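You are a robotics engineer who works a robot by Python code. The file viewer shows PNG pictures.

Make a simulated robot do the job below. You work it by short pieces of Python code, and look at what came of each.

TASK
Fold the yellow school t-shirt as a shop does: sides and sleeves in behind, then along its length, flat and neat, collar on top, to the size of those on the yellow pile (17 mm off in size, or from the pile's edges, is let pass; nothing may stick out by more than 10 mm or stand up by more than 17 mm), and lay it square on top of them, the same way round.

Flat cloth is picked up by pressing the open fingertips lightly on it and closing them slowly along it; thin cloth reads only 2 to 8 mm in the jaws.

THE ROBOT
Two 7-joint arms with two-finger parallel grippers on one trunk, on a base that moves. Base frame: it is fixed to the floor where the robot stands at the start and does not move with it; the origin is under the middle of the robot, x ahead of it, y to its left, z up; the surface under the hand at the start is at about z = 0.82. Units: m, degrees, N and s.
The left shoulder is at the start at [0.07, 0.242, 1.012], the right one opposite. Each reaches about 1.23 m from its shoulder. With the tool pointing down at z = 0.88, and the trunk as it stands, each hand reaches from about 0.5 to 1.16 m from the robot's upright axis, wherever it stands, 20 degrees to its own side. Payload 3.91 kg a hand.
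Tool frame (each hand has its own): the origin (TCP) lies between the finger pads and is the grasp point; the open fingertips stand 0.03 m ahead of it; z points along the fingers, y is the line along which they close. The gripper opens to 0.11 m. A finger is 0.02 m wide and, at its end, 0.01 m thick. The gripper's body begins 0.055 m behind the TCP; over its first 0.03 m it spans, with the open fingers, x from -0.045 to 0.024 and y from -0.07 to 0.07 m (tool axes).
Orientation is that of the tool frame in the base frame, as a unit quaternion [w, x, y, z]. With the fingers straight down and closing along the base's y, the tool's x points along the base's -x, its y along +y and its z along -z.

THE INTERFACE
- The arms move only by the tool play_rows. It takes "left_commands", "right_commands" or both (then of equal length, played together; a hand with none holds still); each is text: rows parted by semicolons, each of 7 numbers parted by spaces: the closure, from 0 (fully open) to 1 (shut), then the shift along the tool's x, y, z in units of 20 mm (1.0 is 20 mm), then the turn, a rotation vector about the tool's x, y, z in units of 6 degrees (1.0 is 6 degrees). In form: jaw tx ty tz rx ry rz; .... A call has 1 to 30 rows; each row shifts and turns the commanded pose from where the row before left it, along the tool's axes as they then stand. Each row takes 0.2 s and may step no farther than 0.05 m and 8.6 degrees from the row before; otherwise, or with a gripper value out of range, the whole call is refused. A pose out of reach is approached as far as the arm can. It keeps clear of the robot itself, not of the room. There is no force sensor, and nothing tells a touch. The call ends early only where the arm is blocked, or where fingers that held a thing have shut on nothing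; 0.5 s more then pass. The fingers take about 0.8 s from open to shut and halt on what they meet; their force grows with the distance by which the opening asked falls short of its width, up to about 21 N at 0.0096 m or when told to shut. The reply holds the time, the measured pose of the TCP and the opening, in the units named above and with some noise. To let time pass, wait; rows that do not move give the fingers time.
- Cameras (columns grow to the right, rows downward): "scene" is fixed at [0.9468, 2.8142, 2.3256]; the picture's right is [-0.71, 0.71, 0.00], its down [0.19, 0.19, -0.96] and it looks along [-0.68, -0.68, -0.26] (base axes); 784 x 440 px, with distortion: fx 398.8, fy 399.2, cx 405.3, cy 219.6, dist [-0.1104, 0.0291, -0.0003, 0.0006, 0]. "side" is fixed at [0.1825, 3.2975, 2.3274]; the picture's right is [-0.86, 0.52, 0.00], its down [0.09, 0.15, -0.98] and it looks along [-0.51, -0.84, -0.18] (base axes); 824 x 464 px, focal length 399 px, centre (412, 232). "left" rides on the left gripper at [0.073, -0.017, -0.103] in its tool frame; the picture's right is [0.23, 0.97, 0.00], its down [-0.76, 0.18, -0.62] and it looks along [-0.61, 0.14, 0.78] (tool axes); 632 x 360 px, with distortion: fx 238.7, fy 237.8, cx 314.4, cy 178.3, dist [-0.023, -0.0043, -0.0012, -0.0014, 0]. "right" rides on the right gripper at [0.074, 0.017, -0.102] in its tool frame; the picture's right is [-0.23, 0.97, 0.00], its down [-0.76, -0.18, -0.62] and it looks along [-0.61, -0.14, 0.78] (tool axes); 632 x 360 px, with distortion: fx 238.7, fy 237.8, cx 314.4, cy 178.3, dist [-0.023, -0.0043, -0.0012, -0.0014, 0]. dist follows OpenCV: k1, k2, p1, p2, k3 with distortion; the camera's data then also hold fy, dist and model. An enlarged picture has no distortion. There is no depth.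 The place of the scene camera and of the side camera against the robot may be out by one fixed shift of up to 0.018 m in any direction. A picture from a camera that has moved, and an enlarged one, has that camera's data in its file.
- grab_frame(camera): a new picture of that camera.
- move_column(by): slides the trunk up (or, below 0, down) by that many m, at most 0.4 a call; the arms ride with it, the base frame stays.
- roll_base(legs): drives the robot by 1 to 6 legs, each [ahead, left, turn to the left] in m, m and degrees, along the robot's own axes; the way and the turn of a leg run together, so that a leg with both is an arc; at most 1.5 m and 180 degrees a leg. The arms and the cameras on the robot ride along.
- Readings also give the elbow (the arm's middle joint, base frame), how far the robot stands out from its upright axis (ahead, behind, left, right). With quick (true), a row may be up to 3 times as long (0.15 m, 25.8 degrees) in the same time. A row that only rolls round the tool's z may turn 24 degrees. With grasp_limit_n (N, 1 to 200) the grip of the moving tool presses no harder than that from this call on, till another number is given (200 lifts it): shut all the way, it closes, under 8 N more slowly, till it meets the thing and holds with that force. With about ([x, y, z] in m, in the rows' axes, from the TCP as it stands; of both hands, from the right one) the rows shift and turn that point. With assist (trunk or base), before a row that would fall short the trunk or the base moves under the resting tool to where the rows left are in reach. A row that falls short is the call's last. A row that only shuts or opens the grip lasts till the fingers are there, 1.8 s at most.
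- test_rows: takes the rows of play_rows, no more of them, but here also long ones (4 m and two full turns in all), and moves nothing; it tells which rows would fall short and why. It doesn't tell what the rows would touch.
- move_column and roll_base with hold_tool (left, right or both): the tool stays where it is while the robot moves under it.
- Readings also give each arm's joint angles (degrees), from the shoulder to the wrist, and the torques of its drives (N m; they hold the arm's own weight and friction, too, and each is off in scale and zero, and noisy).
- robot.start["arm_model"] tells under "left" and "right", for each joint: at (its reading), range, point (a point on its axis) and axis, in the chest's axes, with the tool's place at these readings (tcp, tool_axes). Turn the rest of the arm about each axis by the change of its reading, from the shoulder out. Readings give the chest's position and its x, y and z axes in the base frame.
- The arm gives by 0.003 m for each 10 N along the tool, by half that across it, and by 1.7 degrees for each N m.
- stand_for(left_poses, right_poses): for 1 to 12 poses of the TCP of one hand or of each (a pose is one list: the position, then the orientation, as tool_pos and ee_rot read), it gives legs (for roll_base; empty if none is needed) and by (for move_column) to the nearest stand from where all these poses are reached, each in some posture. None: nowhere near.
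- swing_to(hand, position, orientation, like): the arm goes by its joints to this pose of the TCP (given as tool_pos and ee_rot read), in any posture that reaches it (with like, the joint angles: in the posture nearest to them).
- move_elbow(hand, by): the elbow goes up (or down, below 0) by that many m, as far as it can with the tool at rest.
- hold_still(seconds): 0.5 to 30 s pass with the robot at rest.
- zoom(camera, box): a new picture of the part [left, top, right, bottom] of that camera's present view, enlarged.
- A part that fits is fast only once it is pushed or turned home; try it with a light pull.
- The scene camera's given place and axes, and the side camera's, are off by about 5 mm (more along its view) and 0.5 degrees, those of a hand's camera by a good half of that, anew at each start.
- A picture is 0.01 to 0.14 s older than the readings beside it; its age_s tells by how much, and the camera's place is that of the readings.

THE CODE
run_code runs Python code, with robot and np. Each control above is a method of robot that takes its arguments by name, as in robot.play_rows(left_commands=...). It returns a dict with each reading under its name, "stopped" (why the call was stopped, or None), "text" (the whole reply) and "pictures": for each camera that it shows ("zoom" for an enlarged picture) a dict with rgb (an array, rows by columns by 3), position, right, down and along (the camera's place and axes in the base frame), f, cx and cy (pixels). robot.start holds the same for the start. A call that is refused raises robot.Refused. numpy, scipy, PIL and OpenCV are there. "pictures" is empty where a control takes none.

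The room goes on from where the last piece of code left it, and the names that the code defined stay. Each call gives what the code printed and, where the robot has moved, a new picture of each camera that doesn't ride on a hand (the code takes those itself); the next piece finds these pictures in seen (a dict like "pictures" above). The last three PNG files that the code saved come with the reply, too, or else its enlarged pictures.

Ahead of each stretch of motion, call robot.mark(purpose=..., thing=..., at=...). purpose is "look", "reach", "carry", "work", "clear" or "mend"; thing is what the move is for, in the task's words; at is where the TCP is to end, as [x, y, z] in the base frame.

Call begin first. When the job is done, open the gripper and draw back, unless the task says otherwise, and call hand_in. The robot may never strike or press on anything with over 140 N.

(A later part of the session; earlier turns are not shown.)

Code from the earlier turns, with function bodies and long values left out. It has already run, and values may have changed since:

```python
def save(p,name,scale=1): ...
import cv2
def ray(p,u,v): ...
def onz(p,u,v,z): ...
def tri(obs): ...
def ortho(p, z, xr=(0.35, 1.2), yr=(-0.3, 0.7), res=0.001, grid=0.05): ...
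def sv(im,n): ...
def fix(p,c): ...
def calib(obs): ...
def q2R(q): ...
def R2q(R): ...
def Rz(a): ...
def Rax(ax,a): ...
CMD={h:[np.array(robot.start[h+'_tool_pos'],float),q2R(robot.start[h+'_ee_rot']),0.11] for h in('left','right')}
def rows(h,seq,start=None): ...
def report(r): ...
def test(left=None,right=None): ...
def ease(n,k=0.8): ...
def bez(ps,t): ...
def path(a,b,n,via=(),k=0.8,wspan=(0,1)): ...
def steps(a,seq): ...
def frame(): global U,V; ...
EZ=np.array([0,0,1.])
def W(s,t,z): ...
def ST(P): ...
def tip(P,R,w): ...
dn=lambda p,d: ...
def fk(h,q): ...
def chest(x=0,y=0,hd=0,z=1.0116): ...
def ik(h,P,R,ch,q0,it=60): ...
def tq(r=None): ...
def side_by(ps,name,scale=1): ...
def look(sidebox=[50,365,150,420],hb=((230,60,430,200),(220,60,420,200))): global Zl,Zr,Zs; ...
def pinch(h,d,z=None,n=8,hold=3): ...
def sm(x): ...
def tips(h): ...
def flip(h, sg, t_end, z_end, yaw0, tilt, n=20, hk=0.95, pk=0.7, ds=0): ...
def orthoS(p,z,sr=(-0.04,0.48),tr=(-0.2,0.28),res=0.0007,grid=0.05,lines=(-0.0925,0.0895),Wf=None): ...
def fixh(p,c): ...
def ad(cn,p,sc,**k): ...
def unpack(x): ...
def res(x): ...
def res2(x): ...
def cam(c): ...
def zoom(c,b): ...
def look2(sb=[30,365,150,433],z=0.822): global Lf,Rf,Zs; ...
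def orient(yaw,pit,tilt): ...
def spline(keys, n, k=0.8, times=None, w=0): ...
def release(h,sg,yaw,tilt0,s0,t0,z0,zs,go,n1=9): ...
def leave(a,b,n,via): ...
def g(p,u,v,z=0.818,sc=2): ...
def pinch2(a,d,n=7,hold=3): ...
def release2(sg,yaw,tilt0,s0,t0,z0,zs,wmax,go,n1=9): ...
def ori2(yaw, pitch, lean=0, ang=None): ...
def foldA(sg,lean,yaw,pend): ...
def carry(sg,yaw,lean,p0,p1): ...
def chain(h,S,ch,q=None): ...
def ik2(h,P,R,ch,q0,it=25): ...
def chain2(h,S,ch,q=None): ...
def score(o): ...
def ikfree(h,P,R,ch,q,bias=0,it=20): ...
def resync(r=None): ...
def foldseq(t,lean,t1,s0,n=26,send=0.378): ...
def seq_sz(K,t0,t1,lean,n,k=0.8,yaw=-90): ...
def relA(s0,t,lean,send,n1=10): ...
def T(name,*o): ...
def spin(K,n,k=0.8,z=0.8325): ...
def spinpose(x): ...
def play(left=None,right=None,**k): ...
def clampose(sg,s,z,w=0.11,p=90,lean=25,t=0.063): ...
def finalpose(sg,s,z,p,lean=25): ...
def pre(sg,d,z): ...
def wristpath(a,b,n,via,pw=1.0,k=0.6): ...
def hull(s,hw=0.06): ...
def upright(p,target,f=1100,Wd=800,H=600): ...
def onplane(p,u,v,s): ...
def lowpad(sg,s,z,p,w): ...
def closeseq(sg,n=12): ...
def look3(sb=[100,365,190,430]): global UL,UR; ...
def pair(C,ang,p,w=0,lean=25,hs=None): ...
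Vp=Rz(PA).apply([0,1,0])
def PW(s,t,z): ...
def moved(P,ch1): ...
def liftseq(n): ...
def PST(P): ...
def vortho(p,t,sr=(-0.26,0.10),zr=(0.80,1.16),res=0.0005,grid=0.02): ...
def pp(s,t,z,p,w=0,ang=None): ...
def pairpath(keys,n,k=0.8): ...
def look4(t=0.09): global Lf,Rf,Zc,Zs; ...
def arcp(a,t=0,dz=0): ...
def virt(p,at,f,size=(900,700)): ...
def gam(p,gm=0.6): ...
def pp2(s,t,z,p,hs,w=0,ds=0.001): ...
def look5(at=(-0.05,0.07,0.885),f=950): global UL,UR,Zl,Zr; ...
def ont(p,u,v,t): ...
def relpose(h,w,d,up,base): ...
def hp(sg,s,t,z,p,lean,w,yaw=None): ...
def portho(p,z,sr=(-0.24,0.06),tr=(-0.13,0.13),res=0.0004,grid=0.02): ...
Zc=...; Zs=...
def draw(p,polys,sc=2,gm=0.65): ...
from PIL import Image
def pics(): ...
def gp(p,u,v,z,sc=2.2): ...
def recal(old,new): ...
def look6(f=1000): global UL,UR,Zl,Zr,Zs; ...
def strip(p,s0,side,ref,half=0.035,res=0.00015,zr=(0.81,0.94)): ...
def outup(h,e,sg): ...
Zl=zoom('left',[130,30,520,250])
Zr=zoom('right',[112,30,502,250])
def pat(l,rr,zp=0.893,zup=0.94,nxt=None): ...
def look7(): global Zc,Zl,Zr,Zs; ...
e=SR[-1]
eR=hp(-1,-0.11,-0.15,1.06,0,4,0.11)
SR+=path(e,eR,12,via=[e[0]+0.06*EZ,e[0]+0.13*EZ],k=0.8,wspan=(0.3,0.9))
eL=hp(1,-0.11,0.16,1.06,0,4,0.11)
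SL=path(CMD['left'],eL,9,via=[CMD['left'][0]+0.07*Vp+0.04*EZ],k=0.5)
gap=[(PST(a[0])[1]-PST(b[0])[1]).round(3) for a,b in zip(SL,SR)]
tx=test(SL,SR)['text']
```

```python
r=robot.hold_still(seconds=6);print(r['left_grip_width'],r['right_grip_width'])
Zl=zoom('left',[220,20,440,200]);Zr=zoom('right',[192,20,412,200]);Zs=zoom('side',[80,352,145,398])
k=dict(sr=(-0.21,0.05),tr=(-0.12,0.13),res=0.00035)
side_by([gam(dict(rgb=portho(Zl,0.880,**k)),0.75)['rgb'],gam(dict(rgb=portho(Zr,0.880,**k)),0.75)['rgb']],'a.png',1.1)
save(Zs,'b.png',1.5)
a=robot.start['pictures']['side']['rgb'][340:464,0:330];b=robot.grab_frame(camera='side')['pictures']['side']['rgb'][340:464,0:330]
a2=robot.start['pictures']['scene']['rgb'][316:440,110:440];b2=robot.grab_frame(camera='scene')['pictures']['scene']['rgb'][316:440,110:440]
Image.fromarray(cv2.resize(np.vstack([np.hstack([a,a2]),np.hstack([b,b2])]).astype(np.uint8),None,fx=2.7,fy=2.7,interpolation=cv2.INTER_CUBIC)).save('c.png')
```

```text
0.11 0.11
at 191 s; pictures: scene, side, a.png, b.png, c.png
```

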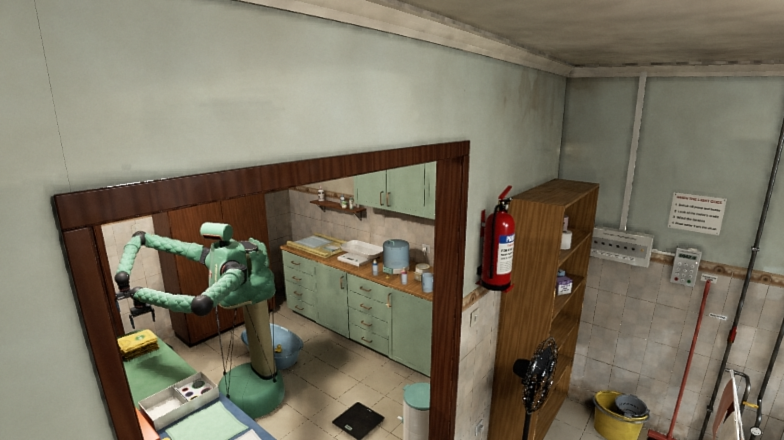

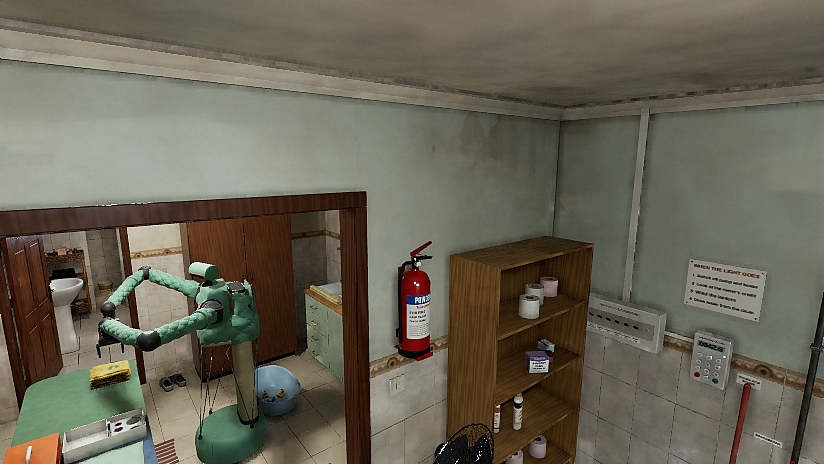

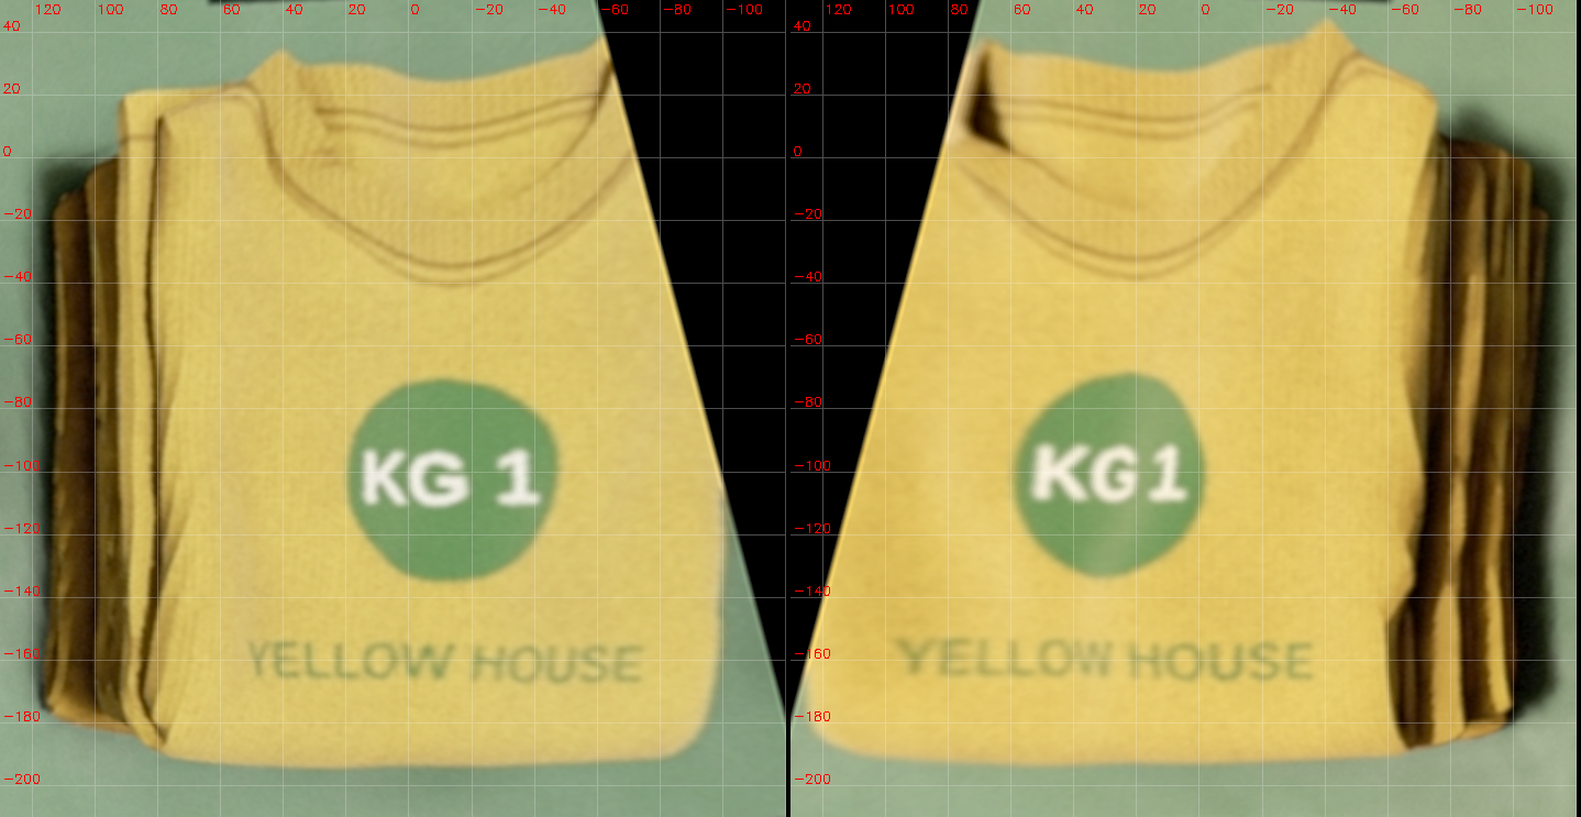

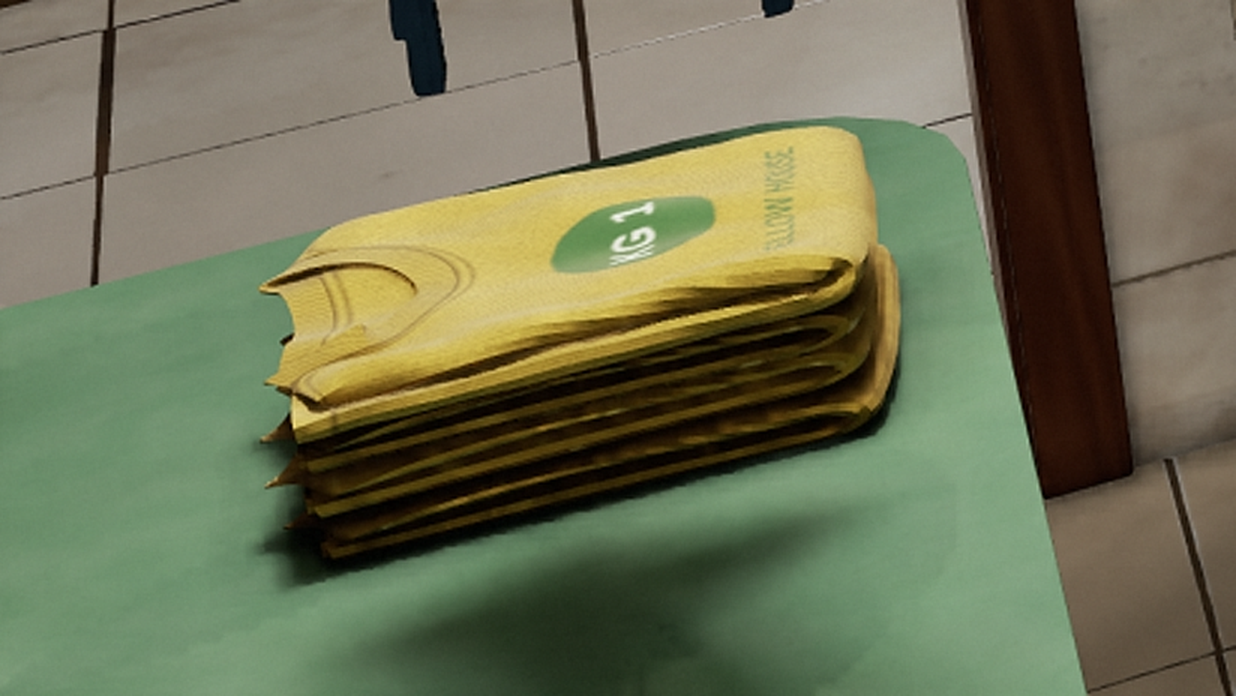

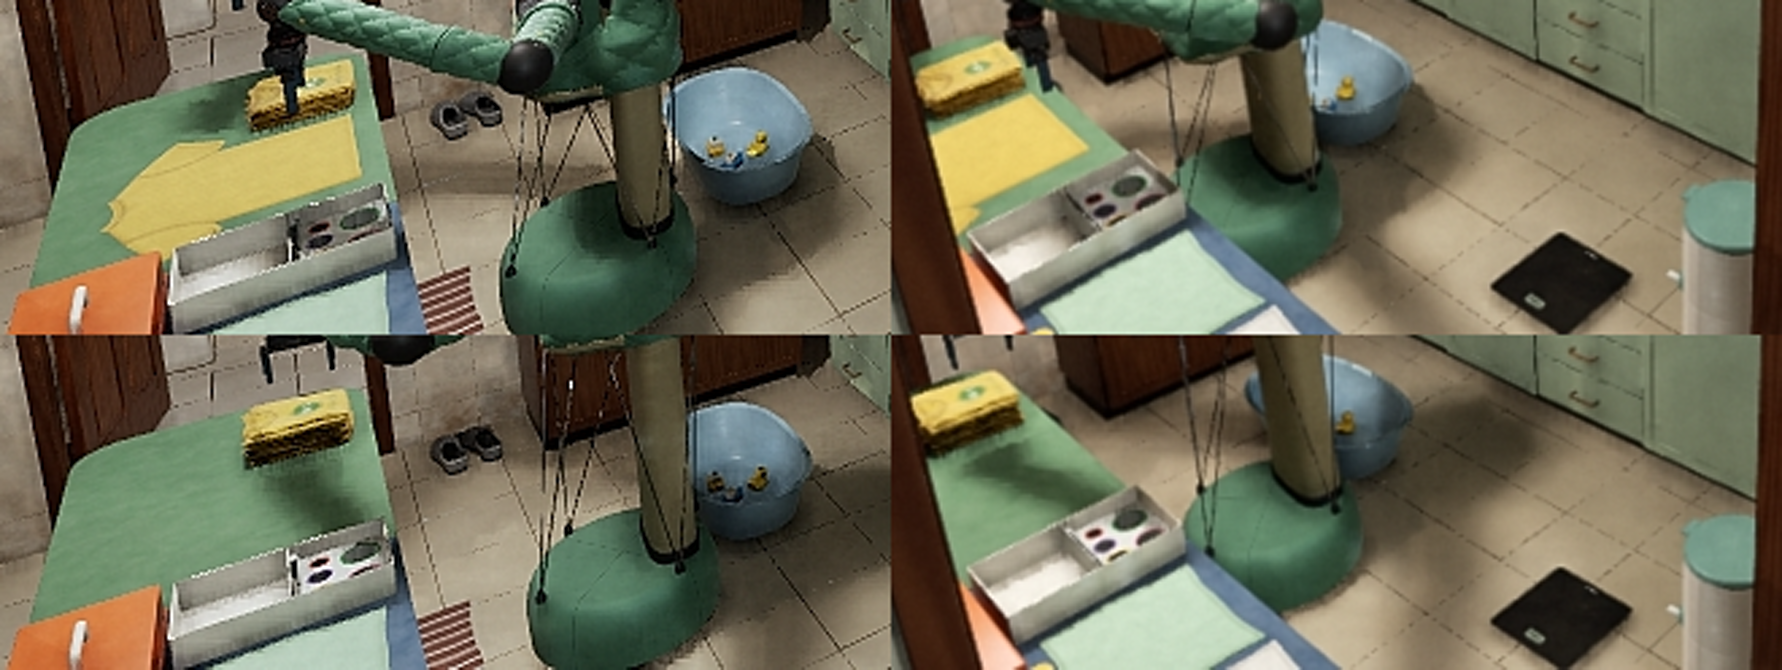

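Request:
hand_in()

```text
Handed in.
```

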